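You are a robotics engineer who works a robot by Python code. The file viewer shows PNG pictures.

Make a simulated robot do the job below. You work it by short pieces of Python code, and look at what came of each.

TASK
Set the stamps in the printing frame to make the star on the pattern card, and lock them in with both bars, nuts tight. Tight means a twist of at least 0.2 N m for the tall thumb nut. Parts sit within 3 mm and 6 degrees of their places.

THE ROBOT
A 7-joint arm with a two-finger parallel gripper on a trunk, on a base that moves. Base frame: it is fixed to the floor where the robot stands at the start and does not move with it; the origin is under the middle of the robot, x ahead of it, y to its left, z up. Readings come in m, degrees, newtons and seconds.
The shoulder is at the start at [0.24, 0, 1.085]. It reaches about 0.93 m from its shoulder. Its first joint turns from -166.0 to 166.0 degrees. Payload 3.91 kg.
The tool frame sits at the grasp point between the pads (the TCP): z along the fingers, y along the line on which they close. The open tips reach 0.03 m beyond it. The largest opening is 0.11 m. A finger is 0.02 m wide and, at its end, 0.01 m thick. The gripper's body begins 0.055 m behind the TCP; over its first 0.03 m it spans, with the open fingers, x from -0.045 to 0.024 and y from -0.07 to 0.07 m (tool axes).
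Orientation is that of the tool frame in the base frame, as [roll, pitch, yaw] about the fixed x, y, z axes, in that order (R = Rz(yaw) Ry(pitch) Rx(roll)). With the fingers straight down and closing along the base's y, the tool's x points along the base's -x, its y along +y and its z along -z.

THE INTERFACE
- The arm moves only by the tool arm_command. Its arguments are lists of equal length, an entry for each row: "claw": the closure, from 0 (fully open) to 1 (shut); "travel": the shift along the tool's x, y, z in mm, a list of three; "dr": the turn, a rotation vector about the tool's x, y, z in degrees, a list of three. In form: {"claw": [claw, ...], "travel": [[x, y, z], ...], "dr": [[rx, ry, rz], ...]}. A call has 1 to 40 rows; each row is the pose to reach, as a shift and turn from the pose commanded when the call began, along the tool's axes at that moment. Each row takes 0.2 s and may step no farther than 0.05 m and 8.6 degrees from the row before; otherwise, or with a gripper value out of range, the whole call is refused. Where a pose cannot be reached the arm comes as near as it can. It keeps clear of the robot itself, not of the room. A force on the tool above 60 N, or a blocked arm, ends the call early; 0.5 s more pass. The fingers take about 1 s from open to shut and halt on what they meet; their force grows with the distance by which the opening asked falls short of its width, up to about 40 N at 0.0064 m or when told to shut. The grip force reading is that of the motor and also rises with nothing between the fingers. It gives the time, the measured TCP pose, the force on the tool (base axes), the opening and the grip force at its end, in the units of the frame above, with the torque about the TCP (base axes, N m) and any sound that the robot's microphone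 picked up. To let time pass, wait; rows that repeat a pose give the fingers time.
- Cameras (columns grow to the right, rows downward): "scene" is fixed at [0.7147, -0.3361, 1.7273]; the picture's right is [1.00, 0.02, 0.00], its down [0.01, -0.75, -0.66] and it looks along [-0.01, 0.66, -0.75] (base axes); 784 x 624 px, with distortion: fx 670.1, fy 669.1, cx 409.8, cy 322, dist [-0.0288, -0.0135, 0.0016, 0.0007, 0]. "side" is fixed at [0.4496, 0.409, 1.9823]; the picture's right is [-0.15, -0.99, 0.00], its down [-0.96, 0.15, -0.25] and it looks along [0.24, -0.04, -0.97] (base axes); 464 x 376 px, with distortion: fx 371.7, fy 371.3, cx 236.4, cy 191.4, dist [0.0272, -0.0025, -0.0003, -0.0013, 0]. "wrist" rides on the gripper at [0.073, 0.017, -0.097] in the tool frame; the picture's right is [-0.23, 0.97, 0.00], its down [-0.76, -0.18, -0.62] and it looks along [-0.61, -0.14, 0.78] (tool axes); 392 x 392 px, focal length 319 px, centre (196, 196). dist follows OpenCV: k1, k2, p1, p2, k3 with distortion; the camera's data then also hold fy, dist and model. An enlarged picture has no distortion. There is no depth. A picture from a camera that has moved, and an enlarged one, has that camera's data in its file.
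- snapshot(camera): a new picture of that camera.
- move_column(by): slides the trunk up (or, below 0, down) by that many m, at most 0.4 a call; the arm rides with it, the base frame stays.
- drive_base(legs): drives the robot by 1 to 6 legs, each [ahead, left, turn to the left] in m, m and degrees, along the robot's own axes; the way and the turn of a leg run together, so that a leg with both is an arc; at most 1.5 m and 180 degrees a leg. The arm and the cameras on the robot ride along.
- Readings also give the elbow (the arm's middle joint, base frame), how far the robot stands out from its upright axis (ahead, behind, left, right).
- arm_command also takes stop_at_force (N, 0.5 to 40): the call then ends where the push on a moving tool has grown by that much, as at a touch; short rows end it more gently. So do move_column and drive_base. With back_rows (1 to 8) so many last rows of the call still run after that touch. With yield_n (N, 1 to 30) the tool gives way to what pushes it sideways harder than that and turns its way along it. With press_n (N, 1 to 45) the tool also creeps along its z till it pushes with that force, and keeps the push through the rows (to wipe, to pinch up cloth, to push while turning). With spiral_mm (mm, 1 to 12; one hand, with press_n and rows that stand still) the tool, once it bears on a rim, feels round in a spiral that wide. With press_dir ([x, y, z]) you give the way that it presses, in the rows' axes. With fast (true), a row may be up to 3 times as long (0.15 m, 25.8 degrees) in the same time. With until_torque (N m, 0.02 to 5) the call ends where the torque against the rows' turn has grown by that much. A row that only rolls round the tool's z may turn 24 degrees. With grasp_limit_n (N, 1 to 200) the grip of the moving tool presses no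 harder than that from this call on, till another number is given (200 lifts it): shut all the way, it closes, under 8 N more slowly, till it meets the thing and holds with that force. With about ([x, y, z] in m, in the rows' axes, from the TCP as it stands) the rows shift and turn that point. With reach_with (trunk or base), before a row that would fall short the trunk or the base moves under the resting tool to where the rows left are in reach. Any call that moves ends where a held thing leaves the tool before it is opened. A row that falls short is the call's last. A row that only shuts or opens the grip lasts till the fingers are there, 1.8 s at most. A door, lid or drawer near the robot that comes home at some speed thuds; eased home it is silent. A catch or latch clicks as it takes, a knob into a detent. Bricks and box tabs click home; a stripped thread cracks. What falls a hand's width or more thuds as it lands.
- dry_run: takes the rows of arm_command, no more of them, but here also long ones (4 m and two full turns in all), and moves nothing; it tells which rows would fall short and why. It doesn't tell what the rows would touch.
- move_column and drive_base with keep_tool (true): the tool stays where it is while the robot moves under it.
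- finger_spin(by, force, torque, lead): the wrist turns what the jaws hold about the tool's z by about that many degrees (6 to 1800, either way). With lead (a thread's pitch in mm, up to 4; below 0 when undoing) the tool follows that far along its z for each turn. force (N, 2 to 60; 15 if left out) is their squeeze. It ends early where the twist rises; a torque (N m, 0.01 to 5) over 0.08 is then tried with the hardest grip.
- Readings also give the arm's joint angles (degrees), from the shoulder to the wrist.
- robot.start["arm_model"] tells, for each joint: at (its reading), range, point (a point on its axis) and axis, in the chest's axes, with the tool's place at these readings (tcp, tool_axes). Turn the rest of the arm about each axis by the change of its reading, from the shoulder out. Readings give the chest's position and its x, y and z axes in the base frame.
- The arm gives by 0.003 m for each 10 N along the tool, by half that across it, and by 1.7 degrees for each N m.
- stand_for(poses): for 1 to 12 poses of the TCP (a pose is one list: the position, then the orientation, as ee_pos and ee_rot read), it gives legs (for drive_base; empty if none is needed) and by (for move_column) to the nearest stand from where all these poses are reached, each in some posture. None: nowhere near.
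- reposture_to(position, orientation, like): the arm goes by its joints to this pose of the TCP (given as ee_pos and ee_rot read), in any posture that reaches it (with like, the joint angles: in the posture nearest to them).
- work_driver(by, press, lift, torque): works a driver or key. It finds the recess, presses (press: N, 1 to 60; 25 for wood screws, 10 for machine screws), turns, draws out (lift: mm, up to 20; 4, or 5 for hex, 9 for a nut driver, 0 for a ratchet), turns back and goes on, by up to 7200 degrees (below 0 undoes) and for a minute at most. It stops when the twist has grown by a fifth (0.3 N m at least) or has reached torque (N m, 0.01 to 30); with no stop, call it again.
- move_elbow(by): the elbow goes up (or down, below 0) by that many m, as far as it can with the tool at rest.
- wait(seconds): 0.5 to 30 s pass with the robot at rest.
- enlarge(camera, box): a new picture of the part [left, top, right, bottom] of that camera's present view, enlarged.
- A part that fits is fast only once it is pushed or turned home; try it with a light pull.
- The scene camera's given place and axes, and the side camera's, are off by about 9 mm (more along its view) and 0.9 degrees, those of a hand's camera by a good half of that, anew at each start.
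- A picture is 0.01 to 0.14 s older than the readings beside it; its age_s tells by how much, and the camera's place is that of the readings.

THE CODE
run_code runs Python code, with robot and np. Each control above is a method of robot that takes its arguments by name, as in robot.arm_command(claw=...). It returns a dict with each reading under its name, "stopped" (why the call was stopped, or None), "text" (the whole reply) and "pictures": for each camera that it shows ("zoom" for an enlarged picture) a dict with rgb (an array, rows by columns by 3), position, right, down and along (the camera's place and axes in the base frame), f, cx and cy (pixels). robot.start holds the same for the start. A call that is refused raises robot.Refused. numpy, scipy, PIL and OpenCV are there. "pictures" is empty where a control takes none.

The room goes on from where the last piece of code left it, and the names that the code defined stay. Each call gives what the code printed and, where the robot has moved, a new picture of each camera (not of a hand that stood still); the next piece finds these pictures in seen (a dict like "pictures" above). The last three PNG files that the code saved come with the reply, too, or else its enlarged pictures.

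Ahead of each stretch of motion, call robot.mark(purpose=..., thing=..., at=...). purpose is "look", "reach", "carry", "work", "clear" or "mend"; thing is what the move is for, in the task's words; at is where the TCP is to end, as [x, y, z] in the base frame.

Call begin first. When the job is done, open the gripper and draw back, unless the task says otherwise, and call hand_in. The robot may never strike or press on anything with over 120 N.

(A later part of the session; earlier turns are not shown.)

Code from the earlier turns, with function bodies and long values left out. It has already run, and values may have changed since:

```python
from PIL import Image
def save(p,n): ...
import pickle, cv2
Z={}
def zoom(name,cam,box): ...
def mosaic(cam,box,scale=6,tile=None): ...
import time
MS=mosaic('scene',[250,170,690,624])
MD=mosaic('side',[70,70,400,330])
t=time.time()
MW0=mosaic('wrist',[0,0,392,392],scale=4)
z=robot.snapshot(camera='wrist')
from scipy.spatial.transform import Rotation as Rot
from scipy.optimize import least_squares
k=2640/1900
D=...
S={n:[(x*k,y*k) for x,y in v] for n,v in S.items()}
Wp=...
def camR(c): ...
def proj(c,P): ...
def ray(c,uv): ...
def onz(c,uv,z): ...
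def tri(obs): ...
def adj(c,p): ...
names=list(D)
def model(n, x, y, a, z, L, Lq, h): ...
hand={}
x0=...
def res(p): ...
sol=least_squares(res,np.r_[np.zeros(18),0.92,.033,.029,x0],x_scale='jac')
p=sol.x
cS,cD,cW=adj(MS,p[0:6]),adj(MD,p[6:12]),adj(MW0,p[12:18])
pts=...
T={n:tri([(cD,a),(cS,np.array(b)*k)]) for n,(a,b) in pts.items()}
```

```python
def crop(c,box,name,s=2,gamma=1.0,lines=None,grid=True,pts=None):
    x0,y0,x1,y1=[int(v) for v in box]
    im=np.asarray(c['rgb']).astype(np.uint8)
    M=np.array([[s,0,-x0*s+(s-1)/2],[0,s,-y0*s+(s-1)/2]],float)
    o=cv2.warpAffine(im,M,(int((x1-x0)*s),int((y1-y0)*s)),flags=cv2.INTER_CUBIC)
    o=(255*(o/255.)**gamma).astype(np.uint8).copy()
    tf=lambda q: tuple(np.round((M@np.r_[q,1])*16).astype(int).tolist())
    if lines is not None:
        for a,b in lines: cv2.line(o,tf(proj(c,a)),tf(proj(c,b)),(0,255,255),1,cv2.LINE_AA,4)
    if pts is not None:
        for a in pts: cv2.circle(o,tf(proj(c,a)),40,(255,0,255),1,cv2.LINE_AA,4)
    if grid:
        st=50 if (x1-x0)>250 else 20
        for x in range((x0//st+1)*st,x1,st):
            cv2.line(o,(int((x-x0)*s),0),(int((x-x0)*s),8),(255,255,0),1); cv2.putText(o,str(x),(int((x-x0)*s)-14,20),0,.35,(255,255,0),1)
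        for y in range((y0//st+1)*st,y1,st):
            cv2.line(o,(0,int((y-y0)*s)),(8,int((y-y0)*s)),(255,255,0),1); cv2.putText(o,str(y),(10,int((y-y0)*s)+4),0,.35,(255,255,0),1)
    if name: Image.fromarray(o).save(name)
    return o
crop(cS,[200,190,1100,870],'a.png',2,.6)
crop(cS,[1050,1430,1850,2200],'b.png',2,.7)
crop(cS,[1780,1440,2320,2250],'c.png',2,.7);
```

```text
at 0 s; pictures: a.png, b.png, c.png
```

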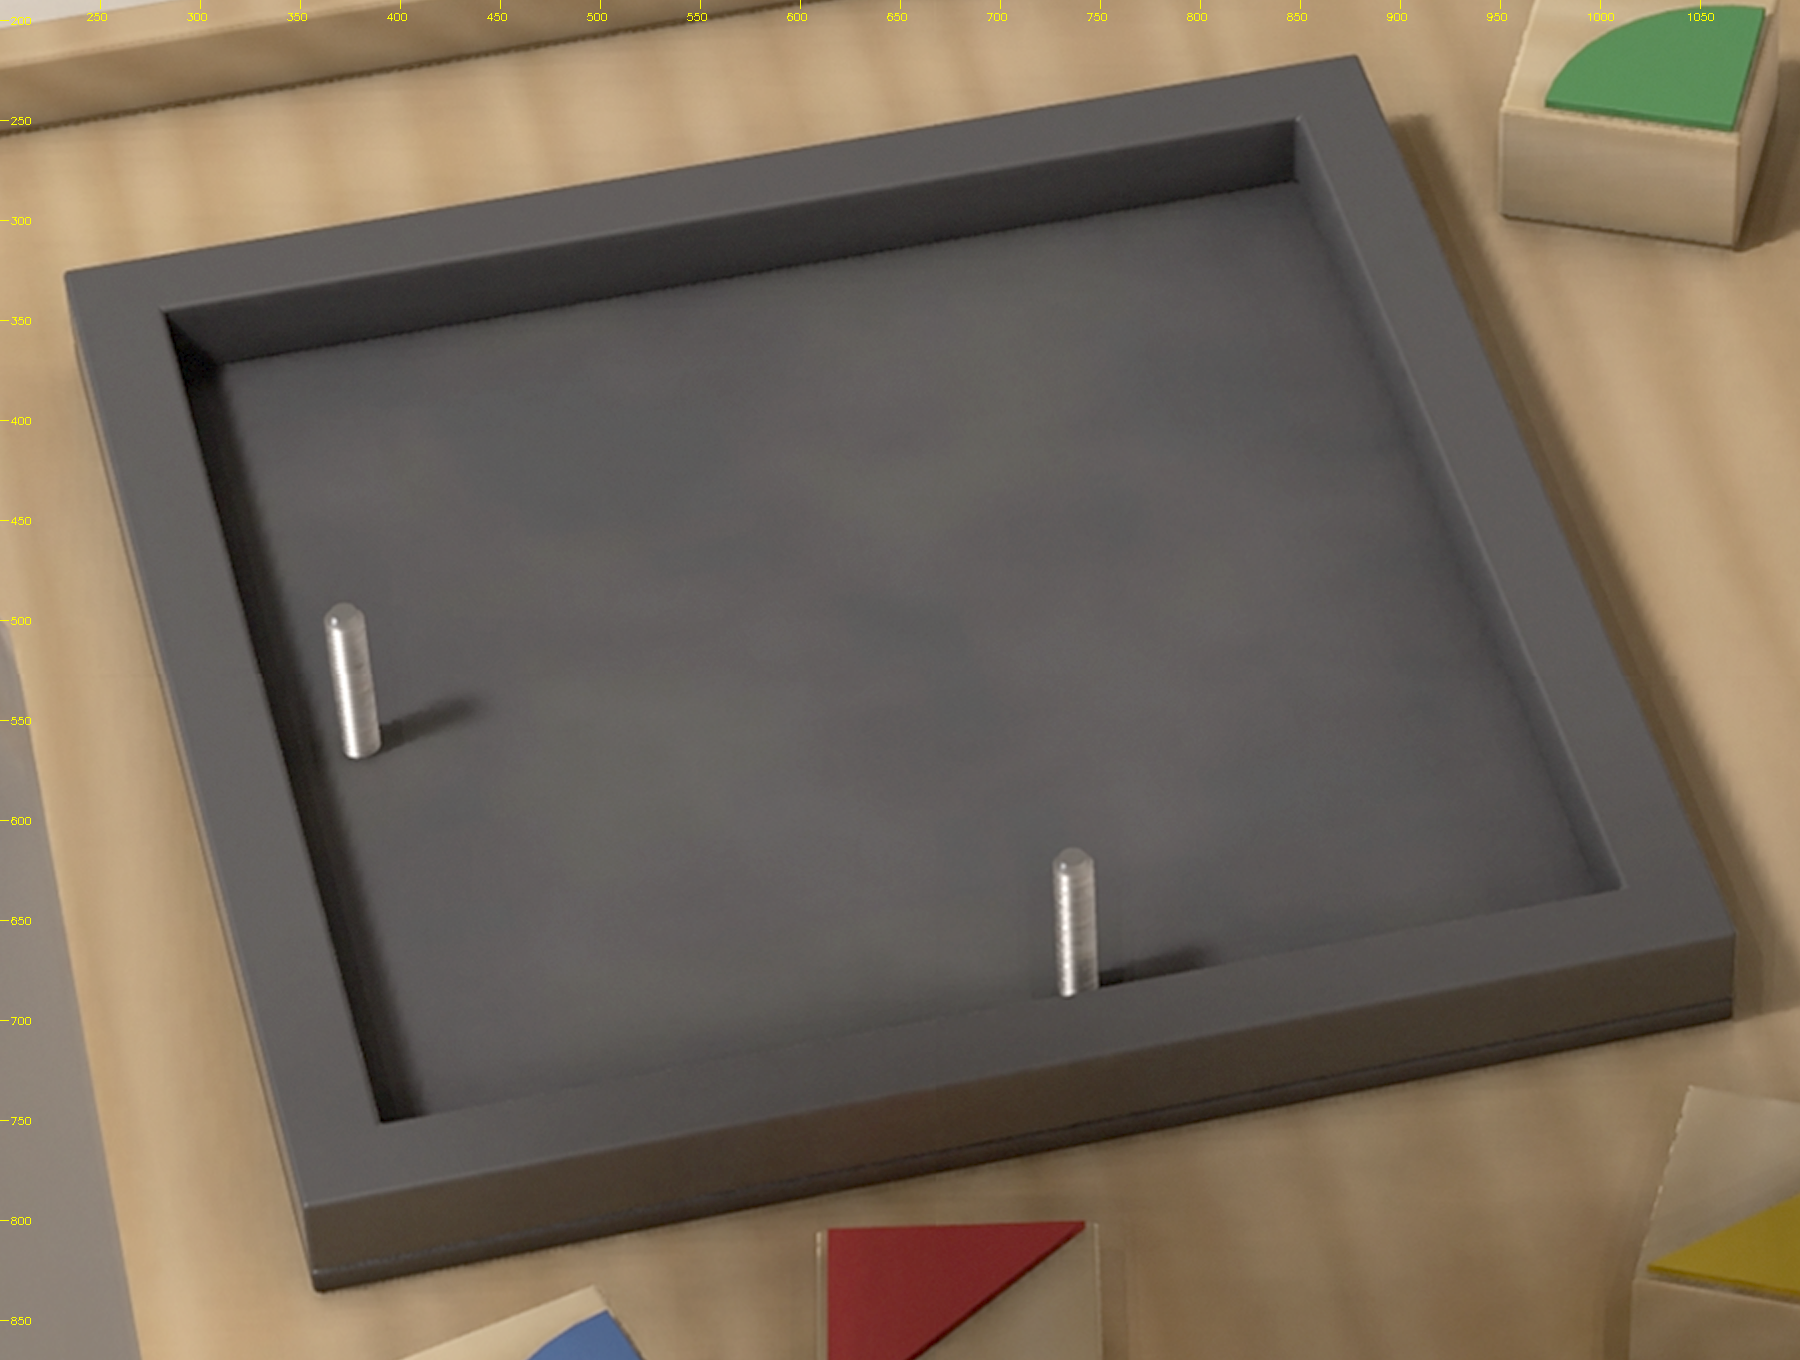

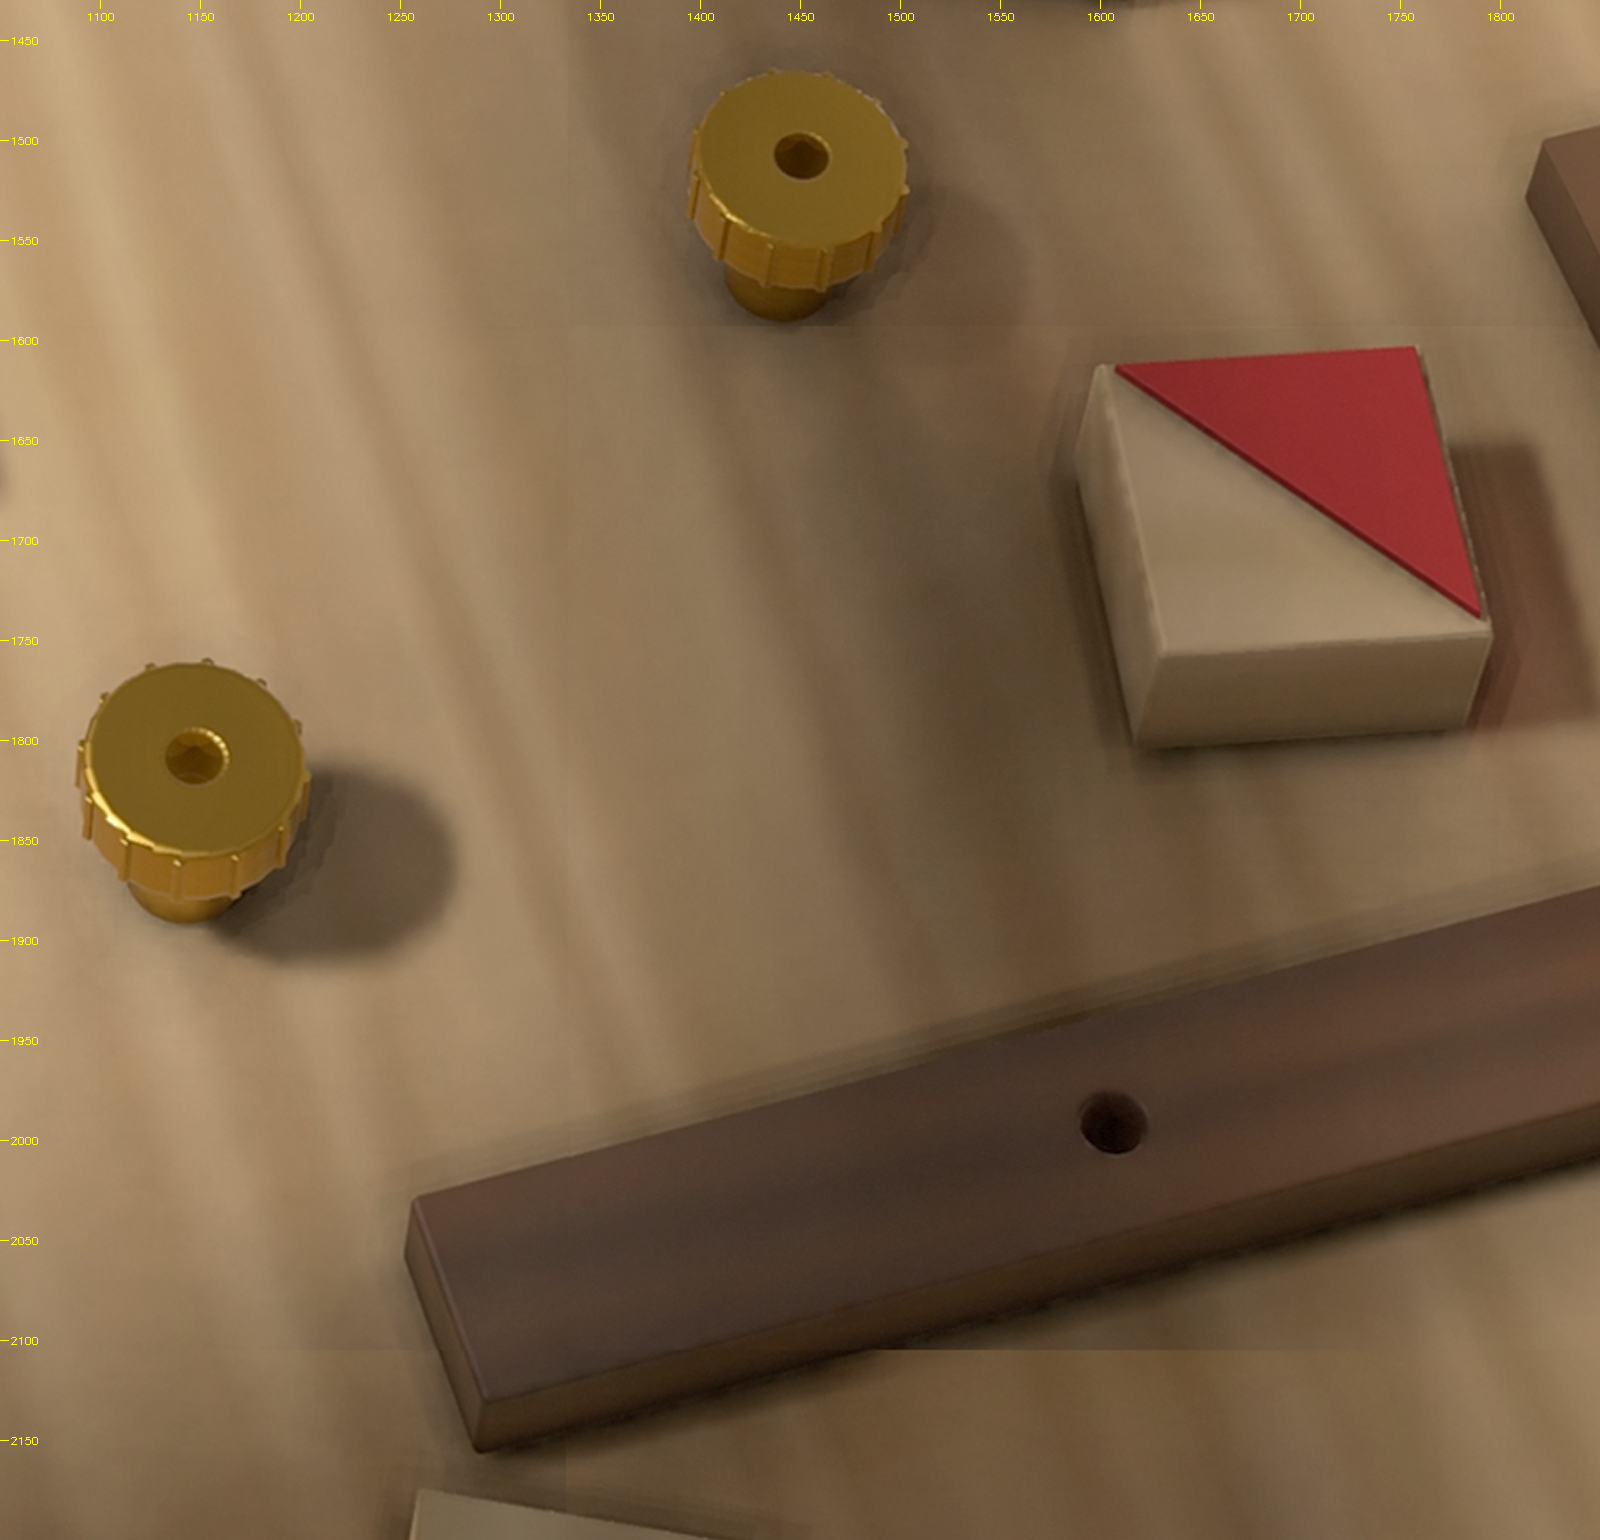

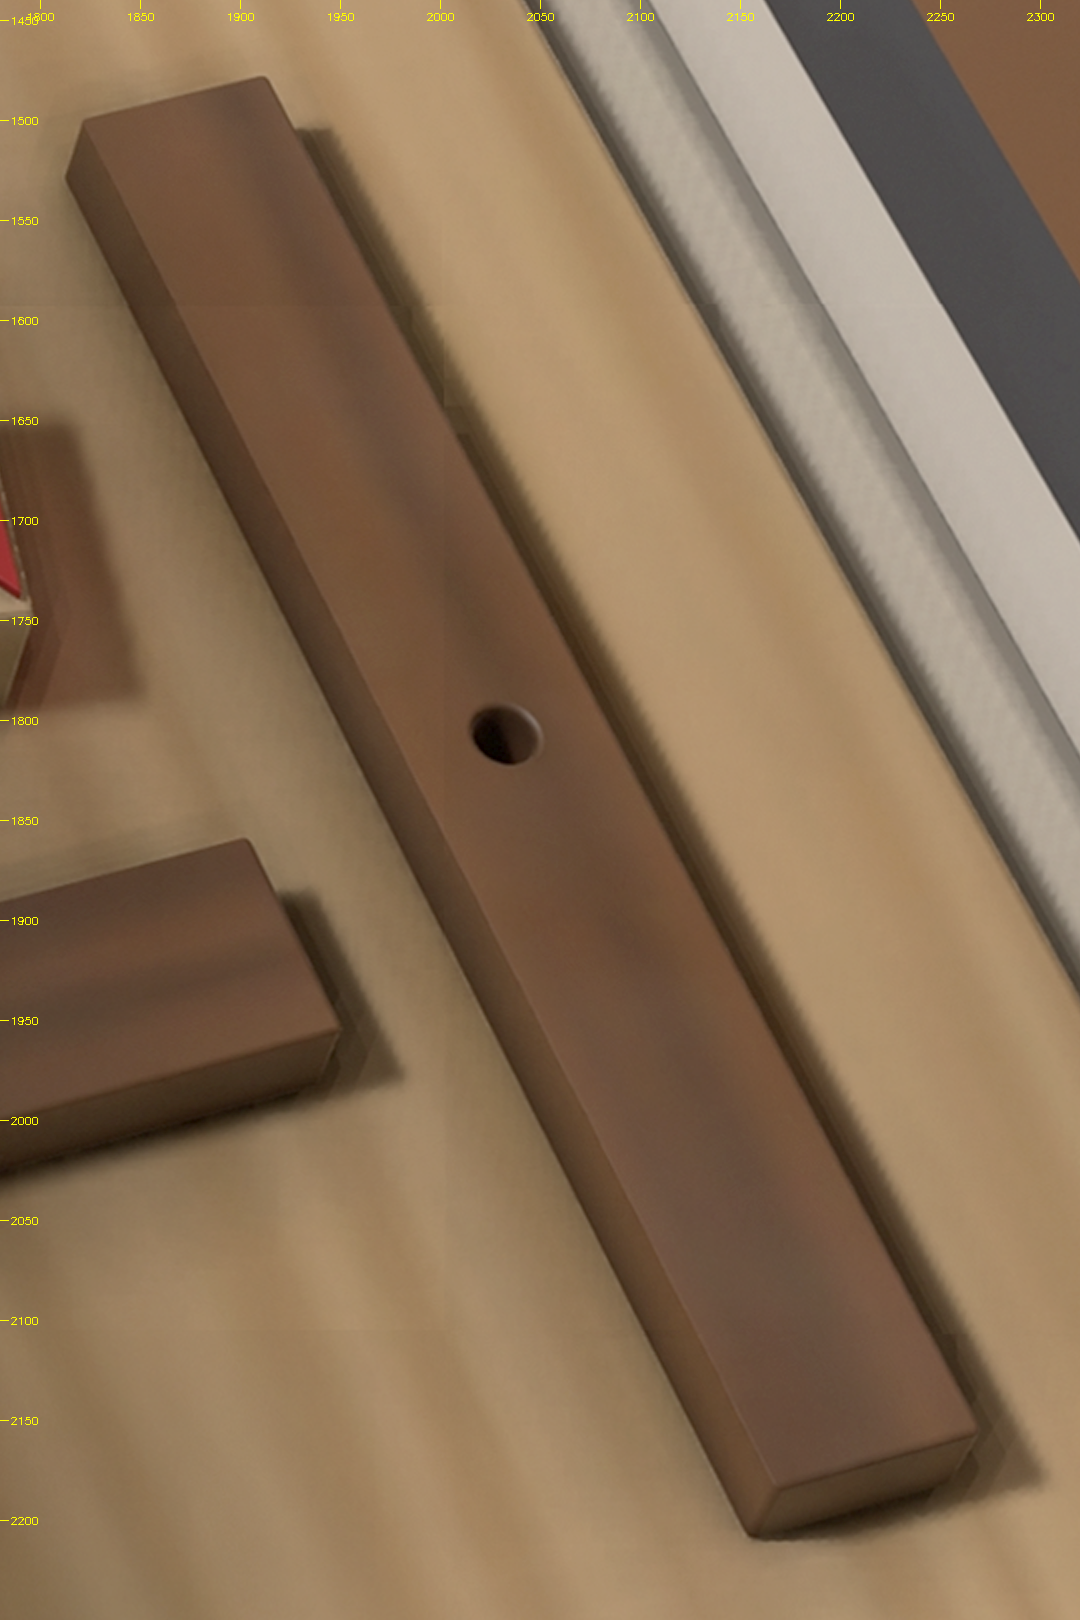

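```python
A=lambda u,v:np.array([200+(u-.5)/2,190+(v-.5)/2]); B=lambda u,v:np.array([1050+(u-.5)/2,1430+(v-.5)/2]); C=lambda u,v:np.array([1780+(u-.5)/2,1440+(v-.5)/2])
def zbelow(c,P,uv):
    r=least_squares(lambda z:proj(c,[P[0],P[1],z[0]])-uv,[P[2]]); return r.x[0],r.fun.round(1)
zf=0.8918
O=[onz(cS,A(*q),zf) for q in [(65,272),(1358,55),(1735,932),(305,1205)]]
I=[onz(cS,A(*q),zf) for q in [(163,311),(1298,119),(1622,887),(380,1122)]]
for Q in (O,I):
    for i in range(4):
        d=Q[(i+1)%4]-Q[i]; print(Q[i],np.linalg.norm(d).round(4),np.degrees(np.arctan2(d[1],d[0])).round(2))
print('floor',zbelow(cS,I[1],A(1297,181)),zbelow(cS,I[0],A(222,365)))
print('board',zbelow(cS,O[3],A(316,1292)),zbelow(cS,O[2],A(1732,1018)))
for a,b in [(A(1738,138),A(1735,247)),(B(1166,654),B(1137,746)),(B(1492,630),B(1466,727))]:
    P=onz(cS,a,.8960); print('stamp bottom if top .896',zbelow(cS,P,b))
print('stamp w',np.linalg.norm(onz(cS,B(1163,654),.896)-onz(cS,B(1493,630),.896)))
zb=.8863
b1=[onz(cS,C(*q),zb) for q in [(84,120),(265,75),(978,1432),(778,1488)]]
b2=[onz(cS,B(414,1197),zb),onz(cS,C(247,838),zb),onz(cS,C(340,1028),zb),onz(cS,B(486,1402),zb)]
for Q,h in ((b1,C(507,734)),(b2,B(1113,1123))):
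    for i in range(4):
        d=Q[(i+1)%4]-Q[i]; print(Q[i],np.linalg.norm(d).round(4),np.degrees(np.arctan2(d[1],d[0])).round(2))
    print('centre',np.mean(Q,0),'hole',onz(cS,h,zb))
print(zbelow(cS,b1[3],C(750,1538)),zbelow(cS,b1[0],C(66,178)),zbelow(cS,b2[3],B(478,1453)))
print('hole d',np.linalg.norm(onz(cS,C(470,734),zb)-onz(cS,C(544,734),zb)))
print('nut d',np.linalg.norm(onz(cS,B(696,156),.899)-onz(cS,B(906,156),.899)),'neck',np.linalg.norm(onz(cS,B(727,280),.875)-onz(cS,B(833,280),.875)))
P=onz(cS,B(797,245),.899); print('head bottom',zbelow(cS,P,B(790,288)))
sb=onz(cS,A(362,746),.878); print('stud base',sb,zbelow(cS,sb,A(343,612)),np.linalg.norm(onz(cS,A(326,630),.9)-onz(cS,A(365,630),.9)))
crop(cD,[280,720,940,1380],'a.png',2.5,.6)
z=zoom('card','side',[222,5,312,95]); 
```

```text
[0.4596 0.6484 0.8918] 0.2143 17.61
[0.6639 0.7132 0.8918] 0.2136 -72.22
[0.7291 0.5098 0.8918] 0.2138 -162.39
[0.5253 0.4451 0.8918] 0.2136 107.9
[0.4766 0.6396 0.8918] 0.1869 17.61
[0.6548 0.6961 0.8918] 0.1866 -72.1
[0.7121 0.5186 0.8918] 0.187 -162.4
[0.5339 0.462  0.8918] 0.1865 107.87
floor (np.float64(0.878851677009653), array([ 0.9, -0. ])) (np.float64(0.8790324640474572), array([-25. ,   3.7]))
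board (np.float64(0.8735622719500633), array([ 0.9, -0.1])) (np.float64(0.8737643155917705), array([-0.4, -0. ]))
stamp bottom if top .896 (np.float64(0.8732110301297148), array([-0.7, -0. ]))
stamp bottom if top .896 (np.float64(0.8742397875440205), array([2.1, 0.5]))
stamp bottom if top .896 (np.float64(0.8737358040489518), array([-2.5, -0.8]))
stamp w 0.039388908788210324
[0.9216 0.2241 0.8863] 0.0247 18.03
[0.9451 0.2317 0.8863] 0.1855 -72.27
[1.0016 0.0551 0.8863] 0.0244 -162.45
[0.9783 0.0477 0.8863] 0.1853 107.82
centre [0.9617 0.1397 0.8863] hole [0.962  0.1399 0.8863]
[0.7783 0.0769 0.8863] 0.1589 17.68
[0.9297 0.1251 0.8863] 0.025 -72.15
[0.9373 0.1013 0.8863] 0.1591 -162.23
[0.7859 0.0527 0.8863] 0.0253 107.4
centre [0.8578 0.089  0.8863] hole [0.8579 0.0889 0.8863]
(np.float64(0.8733331278603524), array([0.3, 0.1])) (np.float64(0.8731979244880309), array([0.1, 0. ])) (np.float64(0.8733755761668578), array([-0.2, -0. ]))
hole d 0.008736576073294776
nut d 0.02576252226709995 neck 0.013217554891973418
head bottom (np.float64(0.8894473716651776), array([-0.5, -0.1]))
stud base [0.518  0.5552 0.878 ] (np.float64(0.9057008315869809), array([ 0.7, -0.1])) 0.005903037356932002
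card (380, 464, 3) 1586.6 101.5 791.0
at 0 s; pictures: a.png, card.png
```

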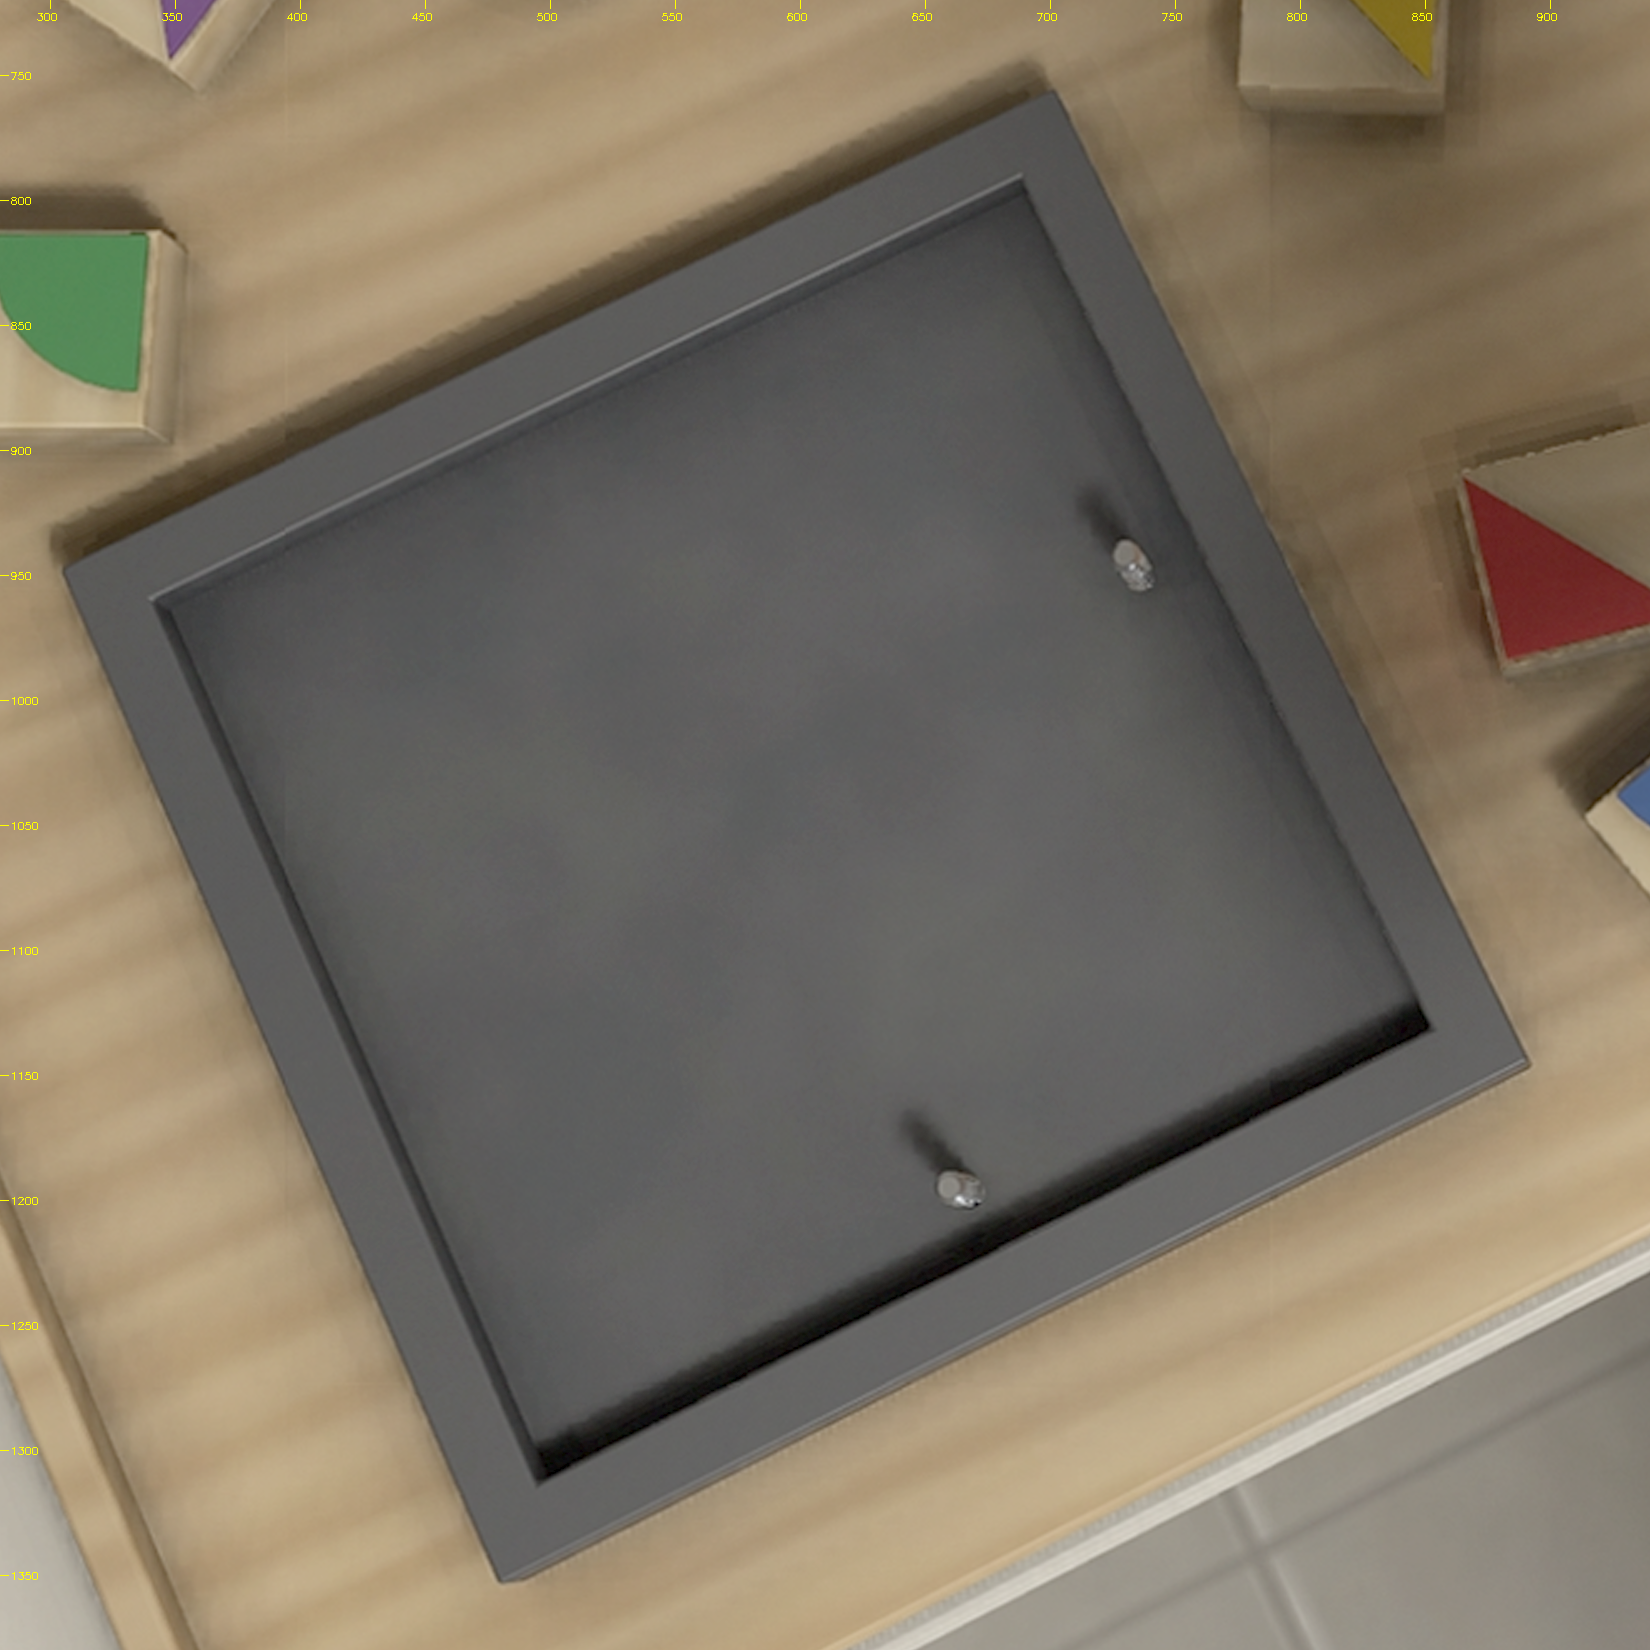

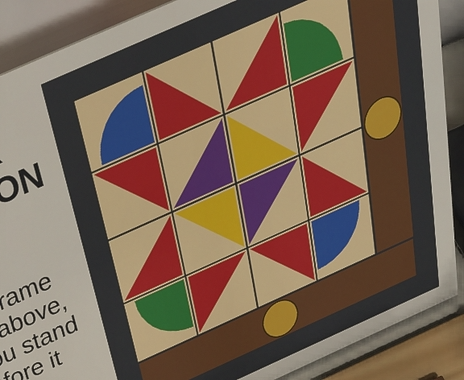

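```python
z=zoom('fing','scene',[130,180,260,290])
c=Z['card']; 
Hm=cv2.getPerspectiveTransform(np.float32([[75,101],[349,-14],[376,254],[139,362]]),np.float32([[40,40],[440,40],[440,440],[40,440]]))
Image.fromarray(cv2.warpPerspective(np.asarray(c['rgb']).astype(np.uint8),Hm,(540,540))).save('cardr.png')
z=zoom('press','side',[300,0,464,170])
print(robot.stand_for(poses=[[.63,.67,.93,180,0,107.8],[.787,.684,.93,180,0,180],[.9616,.14,.93,180,0,107.8],[.9067,.3548,.93,180,0,180],[.5557,.3295,.93,180,0,180],[.794,.016,.93,180,0,180]]))
print('table edge',onz(cD,[[400,1510],[1600,880]],.86))
```

```text
fing (630, 784, 3) 3784.7 1612.8 811.2
press (380, 464, 3) 836.6 -64.3 427.8
{'stopped': None, 'text': 'legs: [[0.225, 0.225, 0.0]]\nby: -0.2', 'legs': [[0.225, 0.225, 0.0]], 'by': -0.2, 'pictures': {}}
table edge [[0.3951 0.7002 0.86  ]
 [0.6017 0.0713 0.86  ]]
at 0 s; pictures: scene, wrist, side, fing.png, cardr.png, press.png
```

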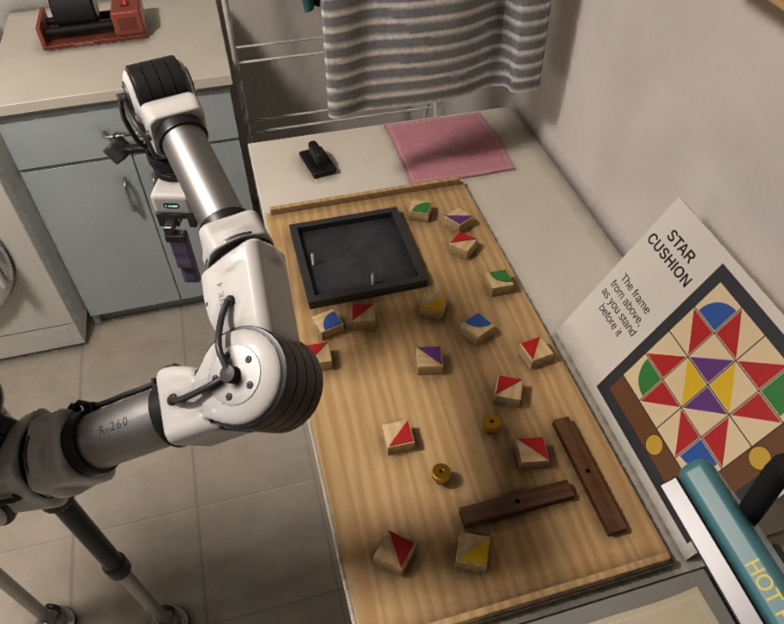

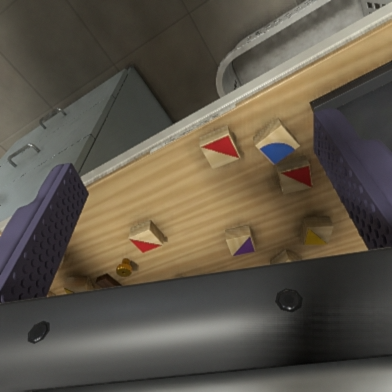

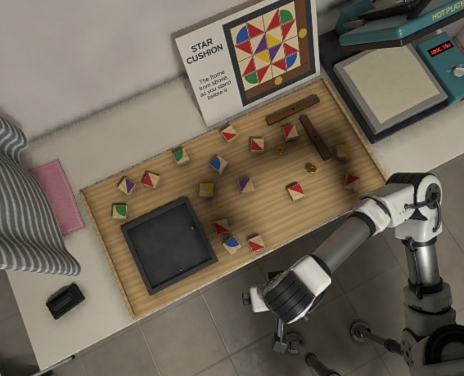

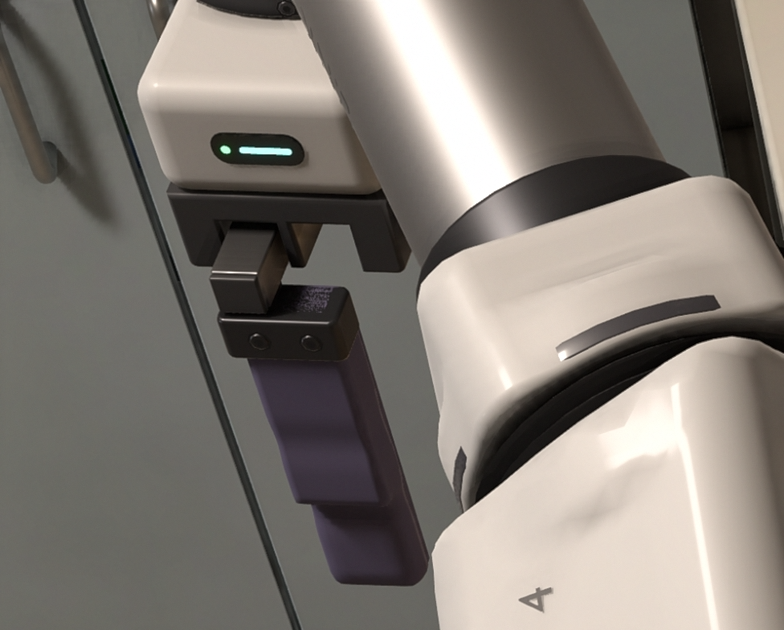

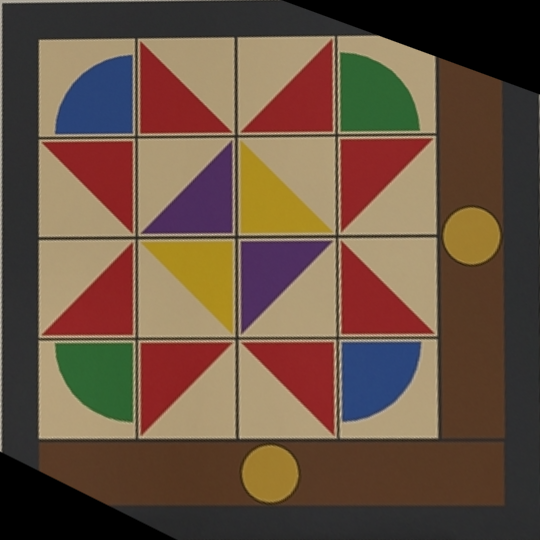

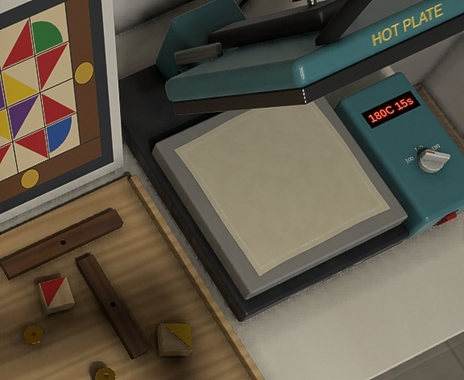

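```python
sc=robot.start['pictures']['scene']; pr=Z['press']
for uv in [(168,90),(303,68)]:
    P=tri([(sc,(697,468)),(pr,uv)]); print(P,proj(pr,P)-uv)
for z in (1.2,1.3,1.4): print(z,onz(pr,[(303,68),(464,5)],z))
print('lower plate',onz(pr,[(153,150),(245,298)],.95))
# finger tip corners in tool frame
def poseT(r): return np.array(r['ee_pos'],float),Rot.from_euler('xyz',r['ee_rot'],degrees=True).as_matrix()
p0,R0=poseT(robot.start)
def intool(c,p,R):
    o=dict(c); o.update(position=R.T@(c['position']-p),right=R.T@c['right'],down=R.T@c['down'],along=R.T@c['along']); return o
for cc in (MW0,cW):
    ct=intool(cc,p0,R0); print(ct['position'],ct['right'],ct['down'],ct['along'])
    for uv,y in [((286,653),-.055),((355,778),-.055),((1255,452),.055),((1257,607),.055)]:
        d=ray(ct,uv); print(ct['position']+d*(y-ct['position'][1])/d[1])
am=robot.start['arm_model']
def fk(q):
    R=np.eye(3);t=np.zeros(3);P=[]
    for a,pt,qq,q0 in zip(am['axis'],am['point'],q,am['at']):
        a=np.array(a)/np.linalg.norm(a);pt=np.array(pt);P.append(R@pt+t)
        Ri=Rot.from_rotvec(a*np.radians(qq-q0)).as_matrix(); t=t+R@(pt-Ri@pt); R=R@Ri
    return R@np.array(am['tcp'])+t,R@np.array(am['tool_axes']).T,P
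def Rpsi(psi):
    a=np.radians(psi); x=np.array([np.cos(a),np.sin(a),0]); z=np.array([0,0,-1.]); return np.array([x,np.cross(z,x),z]).T
rg=np.array(am['range'])
def ik(p,R,chest,q0):
    def f(q):
        t,Rr,_=fk(q); return np.r_[(t+chest-p)*1000,Rot.from_matrix(Rr@R.T).as_rotvec()*300,(q-q0)*.002]
    s=least_squares(f,np.clip(q0,rg[:,0]+.1,rg[:,1]-.1),bounds=(rg[:,0],rg[:,1])); return s.x,np.linalg.norm(s.fun[:6]),fk(s.x)[2][3]+chest
chest=np.array([.14+.07,.22,1.085])
for nm,pp in dict(B2=(.563,.4),c00=(.64,.67),c33=(.565,.52),P1=(.787,.684),R2=(.907,.355),bar1=(.962,.14),Y2=(.795,.016),R6=(.694,.0115),R8=(.556,.33)).items():
    q,e,el=ik(np.r_[pp,.92],Rpsi(180),chest,np.array(am['at'])); print(nm,q.round(0),round(e,2),el)
```

```text
[1.0299 0.0306 1.0937] [ 2.9975 13.7335]
[ 0.9527 -0.0537  1.2333] [0.8686 5.5651]
1.2 [[ 0.982  -0.0751  1.2   ]
 [ 1.0334 -0.272   1.2   ]]
1.3 [[ 0.914  -0.0132  1.3   ]
 [ 0.9587 -0.1849  1.3   ]]
1.4 [[ 0.8459  0.0486  1.4   ]
 [ 0.8841 -0.0979  1.4   ]]
lower plate [[ 1.0556  0.0103  0.95  ]
 [ 0.821  -0.0627  0.95  ]]
[ 0.0721  0.017  -0.0978] [-0.2274  0.9737 -0.001 ] [-0.7611 -0.1784 -0.6237] [-0.6076 -0.1412  0.7816]
[ 0.0089 -0.055   0.0234]
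[-0.0092 -0.055   0.0231]
[0.0012 0.055  0.0377]
[-0.019   0.055   0.0371]
[ 0.0724  0.0181 -0.0993] [-0.2285  0.9735 -0.    ] [-0.7578 -0.1779 -0.6277] [-0.6111 -0.1434  0.7784]
[ 0.008  -0.055   0.0229]
[-0.0103 -0.055   0.0224]
[0.0023 0.055  0.0332]
[-0.0176  0.055   0.0326]
B2 [ 35.  93. -83. 140. -83.  92. -75.] 0.0 [0.6251 0.0439 1.1081]
c00 [ -9.  95. -89.  90. -85.  91. -81.] 0.0 [0.6593 0.3088 1.1155]
c33 [ 13.  95. -86. 125. -84.  90. -68.] 0.0 [0.667  0.1729 1.1187]
P1 [ -16.   94.  -90.   57.  -87.   92. -107.] 0.0 [0.6462 0.351  1.1101]
R2 [  25.   94.  -89.   75.  -86.   92. -130.] 0.0 [0.6504 0.1003 1.1104]
bar1 [  37.   94.  -90.   60.  -87.   92. -157.] 0.0 [0.6174 0.0309 1.1089]
Y2 [  72.   93.  -87.   98.  -87.   93. -154.] 0.0 [ 0.4565 -0.1102  1.1038]
R6 [  87.   91.  -84.  117.  -87.   95. -150.] 0.0 [ 0.3658 -0.1373  1.0923]
R8 [ 49.  91. -81. 147. -82.  94. -82.] 0.0 [ 0.5711 -0.0302  1.0942]
at 0 s; pictures: none, as the robot has not moved
```

```python
cmd=dict(p=p0.copy(),R=R0.copy())
def rel(P,R):
    return ((P-cmd['p'])@cmd['R']*1000).round(3).tolist(), np.degrees(Rot.from_matrix(cmd['R'].T@R).as_rotvec()).round(4).tolist()
def dry(poses):
    tr=[rel(np.array(P),R) for P,R in poses]
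    return robot.dry_run(claw=[0]*len(tr),travel=[a for a,b in tr],dr=[b for a,b in tr])['text']
sh=np.array([.04,.21,0])
for nm,pp,ps in [('B2',(.563,.4),211),('c00',(.64,.67),108),('P1',(.787,.684),136),('R2',(.907,.355),116),('bar1',(.962,.14),108),('Y2',(.795,.016),172),('R6',(.694,.0115),155),('R8',(.556,.33),103)]:
    print(nm,dry([(np.r_[pp,.98]-sh,Rpsi(ps)),(np.r_[pp,.912]-sh,Rpsi(ps))]))
nv=np.array([np.cos(np.radians(17.8)),np.sin(np.radians(17.8)),0]);tv=np.array([-nv[1],nv[0],0])
for a,b in [((824,343),(1322,697)),((1039,218),(1497,934))]:
    P=tri([(cD,a),(cS,np.array(b)*k)]); print(P,P@nv,P@tv,proj(cD,P)-a)
P=tri([(Z['card'],(75,101)),(sc,(721,244))]); print(P,P@nv,P@tv)
P=tri([(robot.start['pictures']['side'],(171,33)),(sc,(681,198))]); print(P,P@nv,P@tv)
```

```text
B2 every row is in reach
c00 every row is in reach
P1 every row is in reach
R2 every row is in reach
bar1 every row is in reach
Y2 every row is in reach
R6 every row is in reach
R8 every row is in reach
[0.9514 0.4197 0.8651] 1.0341277828792965 0.10879093548905937 [0.1325 0.3823]
[0.9988 0.2953 0.8788] 1.0412856053756647 -0.02417493949423754 [0.2676 0.856 ]
[1.1048 0.3258 1.1367] 1.1515288250329891 -0.027501626508986982
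[1.1204 0.4818 1.103 ] 1.2140154950916737 0.1162480328413885
at 0 s; pictures: scene, wrist, side
```

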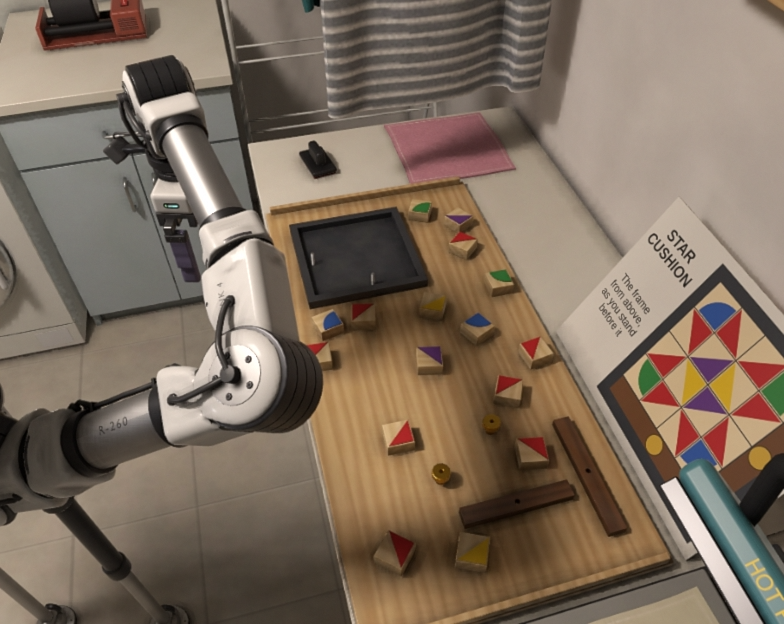

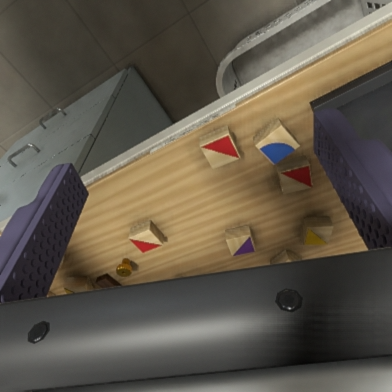

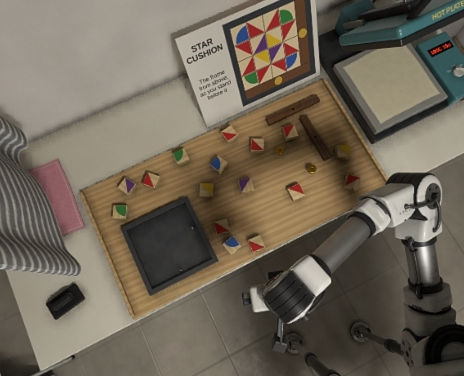

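```python
robot.mark(purpose='reach',thing='stamps and printing frame',at=[0.456,0.539,1.146])
r=robot.drive_base(legs=[[0.04,0.21,0]]); print(r['text'])
WV=[dict(c=MW0,r=robot.start)]
MW1=mosaic('wrist',[0,0,392,300],scale=4); WV.append(dict(c=MW1,r=r)); save(MW1,'a.png')
```

```text
clock: 2.6
ee_pos: [0.4521, 0.5407, 1.1478]
ee_rot: [180.0, 0.0, -179.8]
ft_force: [0.6, 0.2, 0.0]
wrist_torque: [-0.01, -0.01, 0.02]
finger_gap: 0.11
grip_force: 0.1
joint angles: [1.5, 111.8, -60.9, 112.6, -57.6, 105.9, -58.5]
elbow: [0.6048, 0.2335, 1.2334]
trunk travel left (down, up): [-0.6, 0.082]
robot x, y, heading: [0.0357, 0.2105, 0.0]
stands out: [0.645, 0.34, 0.399, 0.34]
chest position: [0.1761, 0.2111, 1.0856]
chest axes: [[1.0, 0.0016, 0.0001], [-0.0016, 1.0, -0.0002], [-0.0001, 0.0002, 1.0]]
at 3 s; pictures: scene, wrist, side, a.png
```

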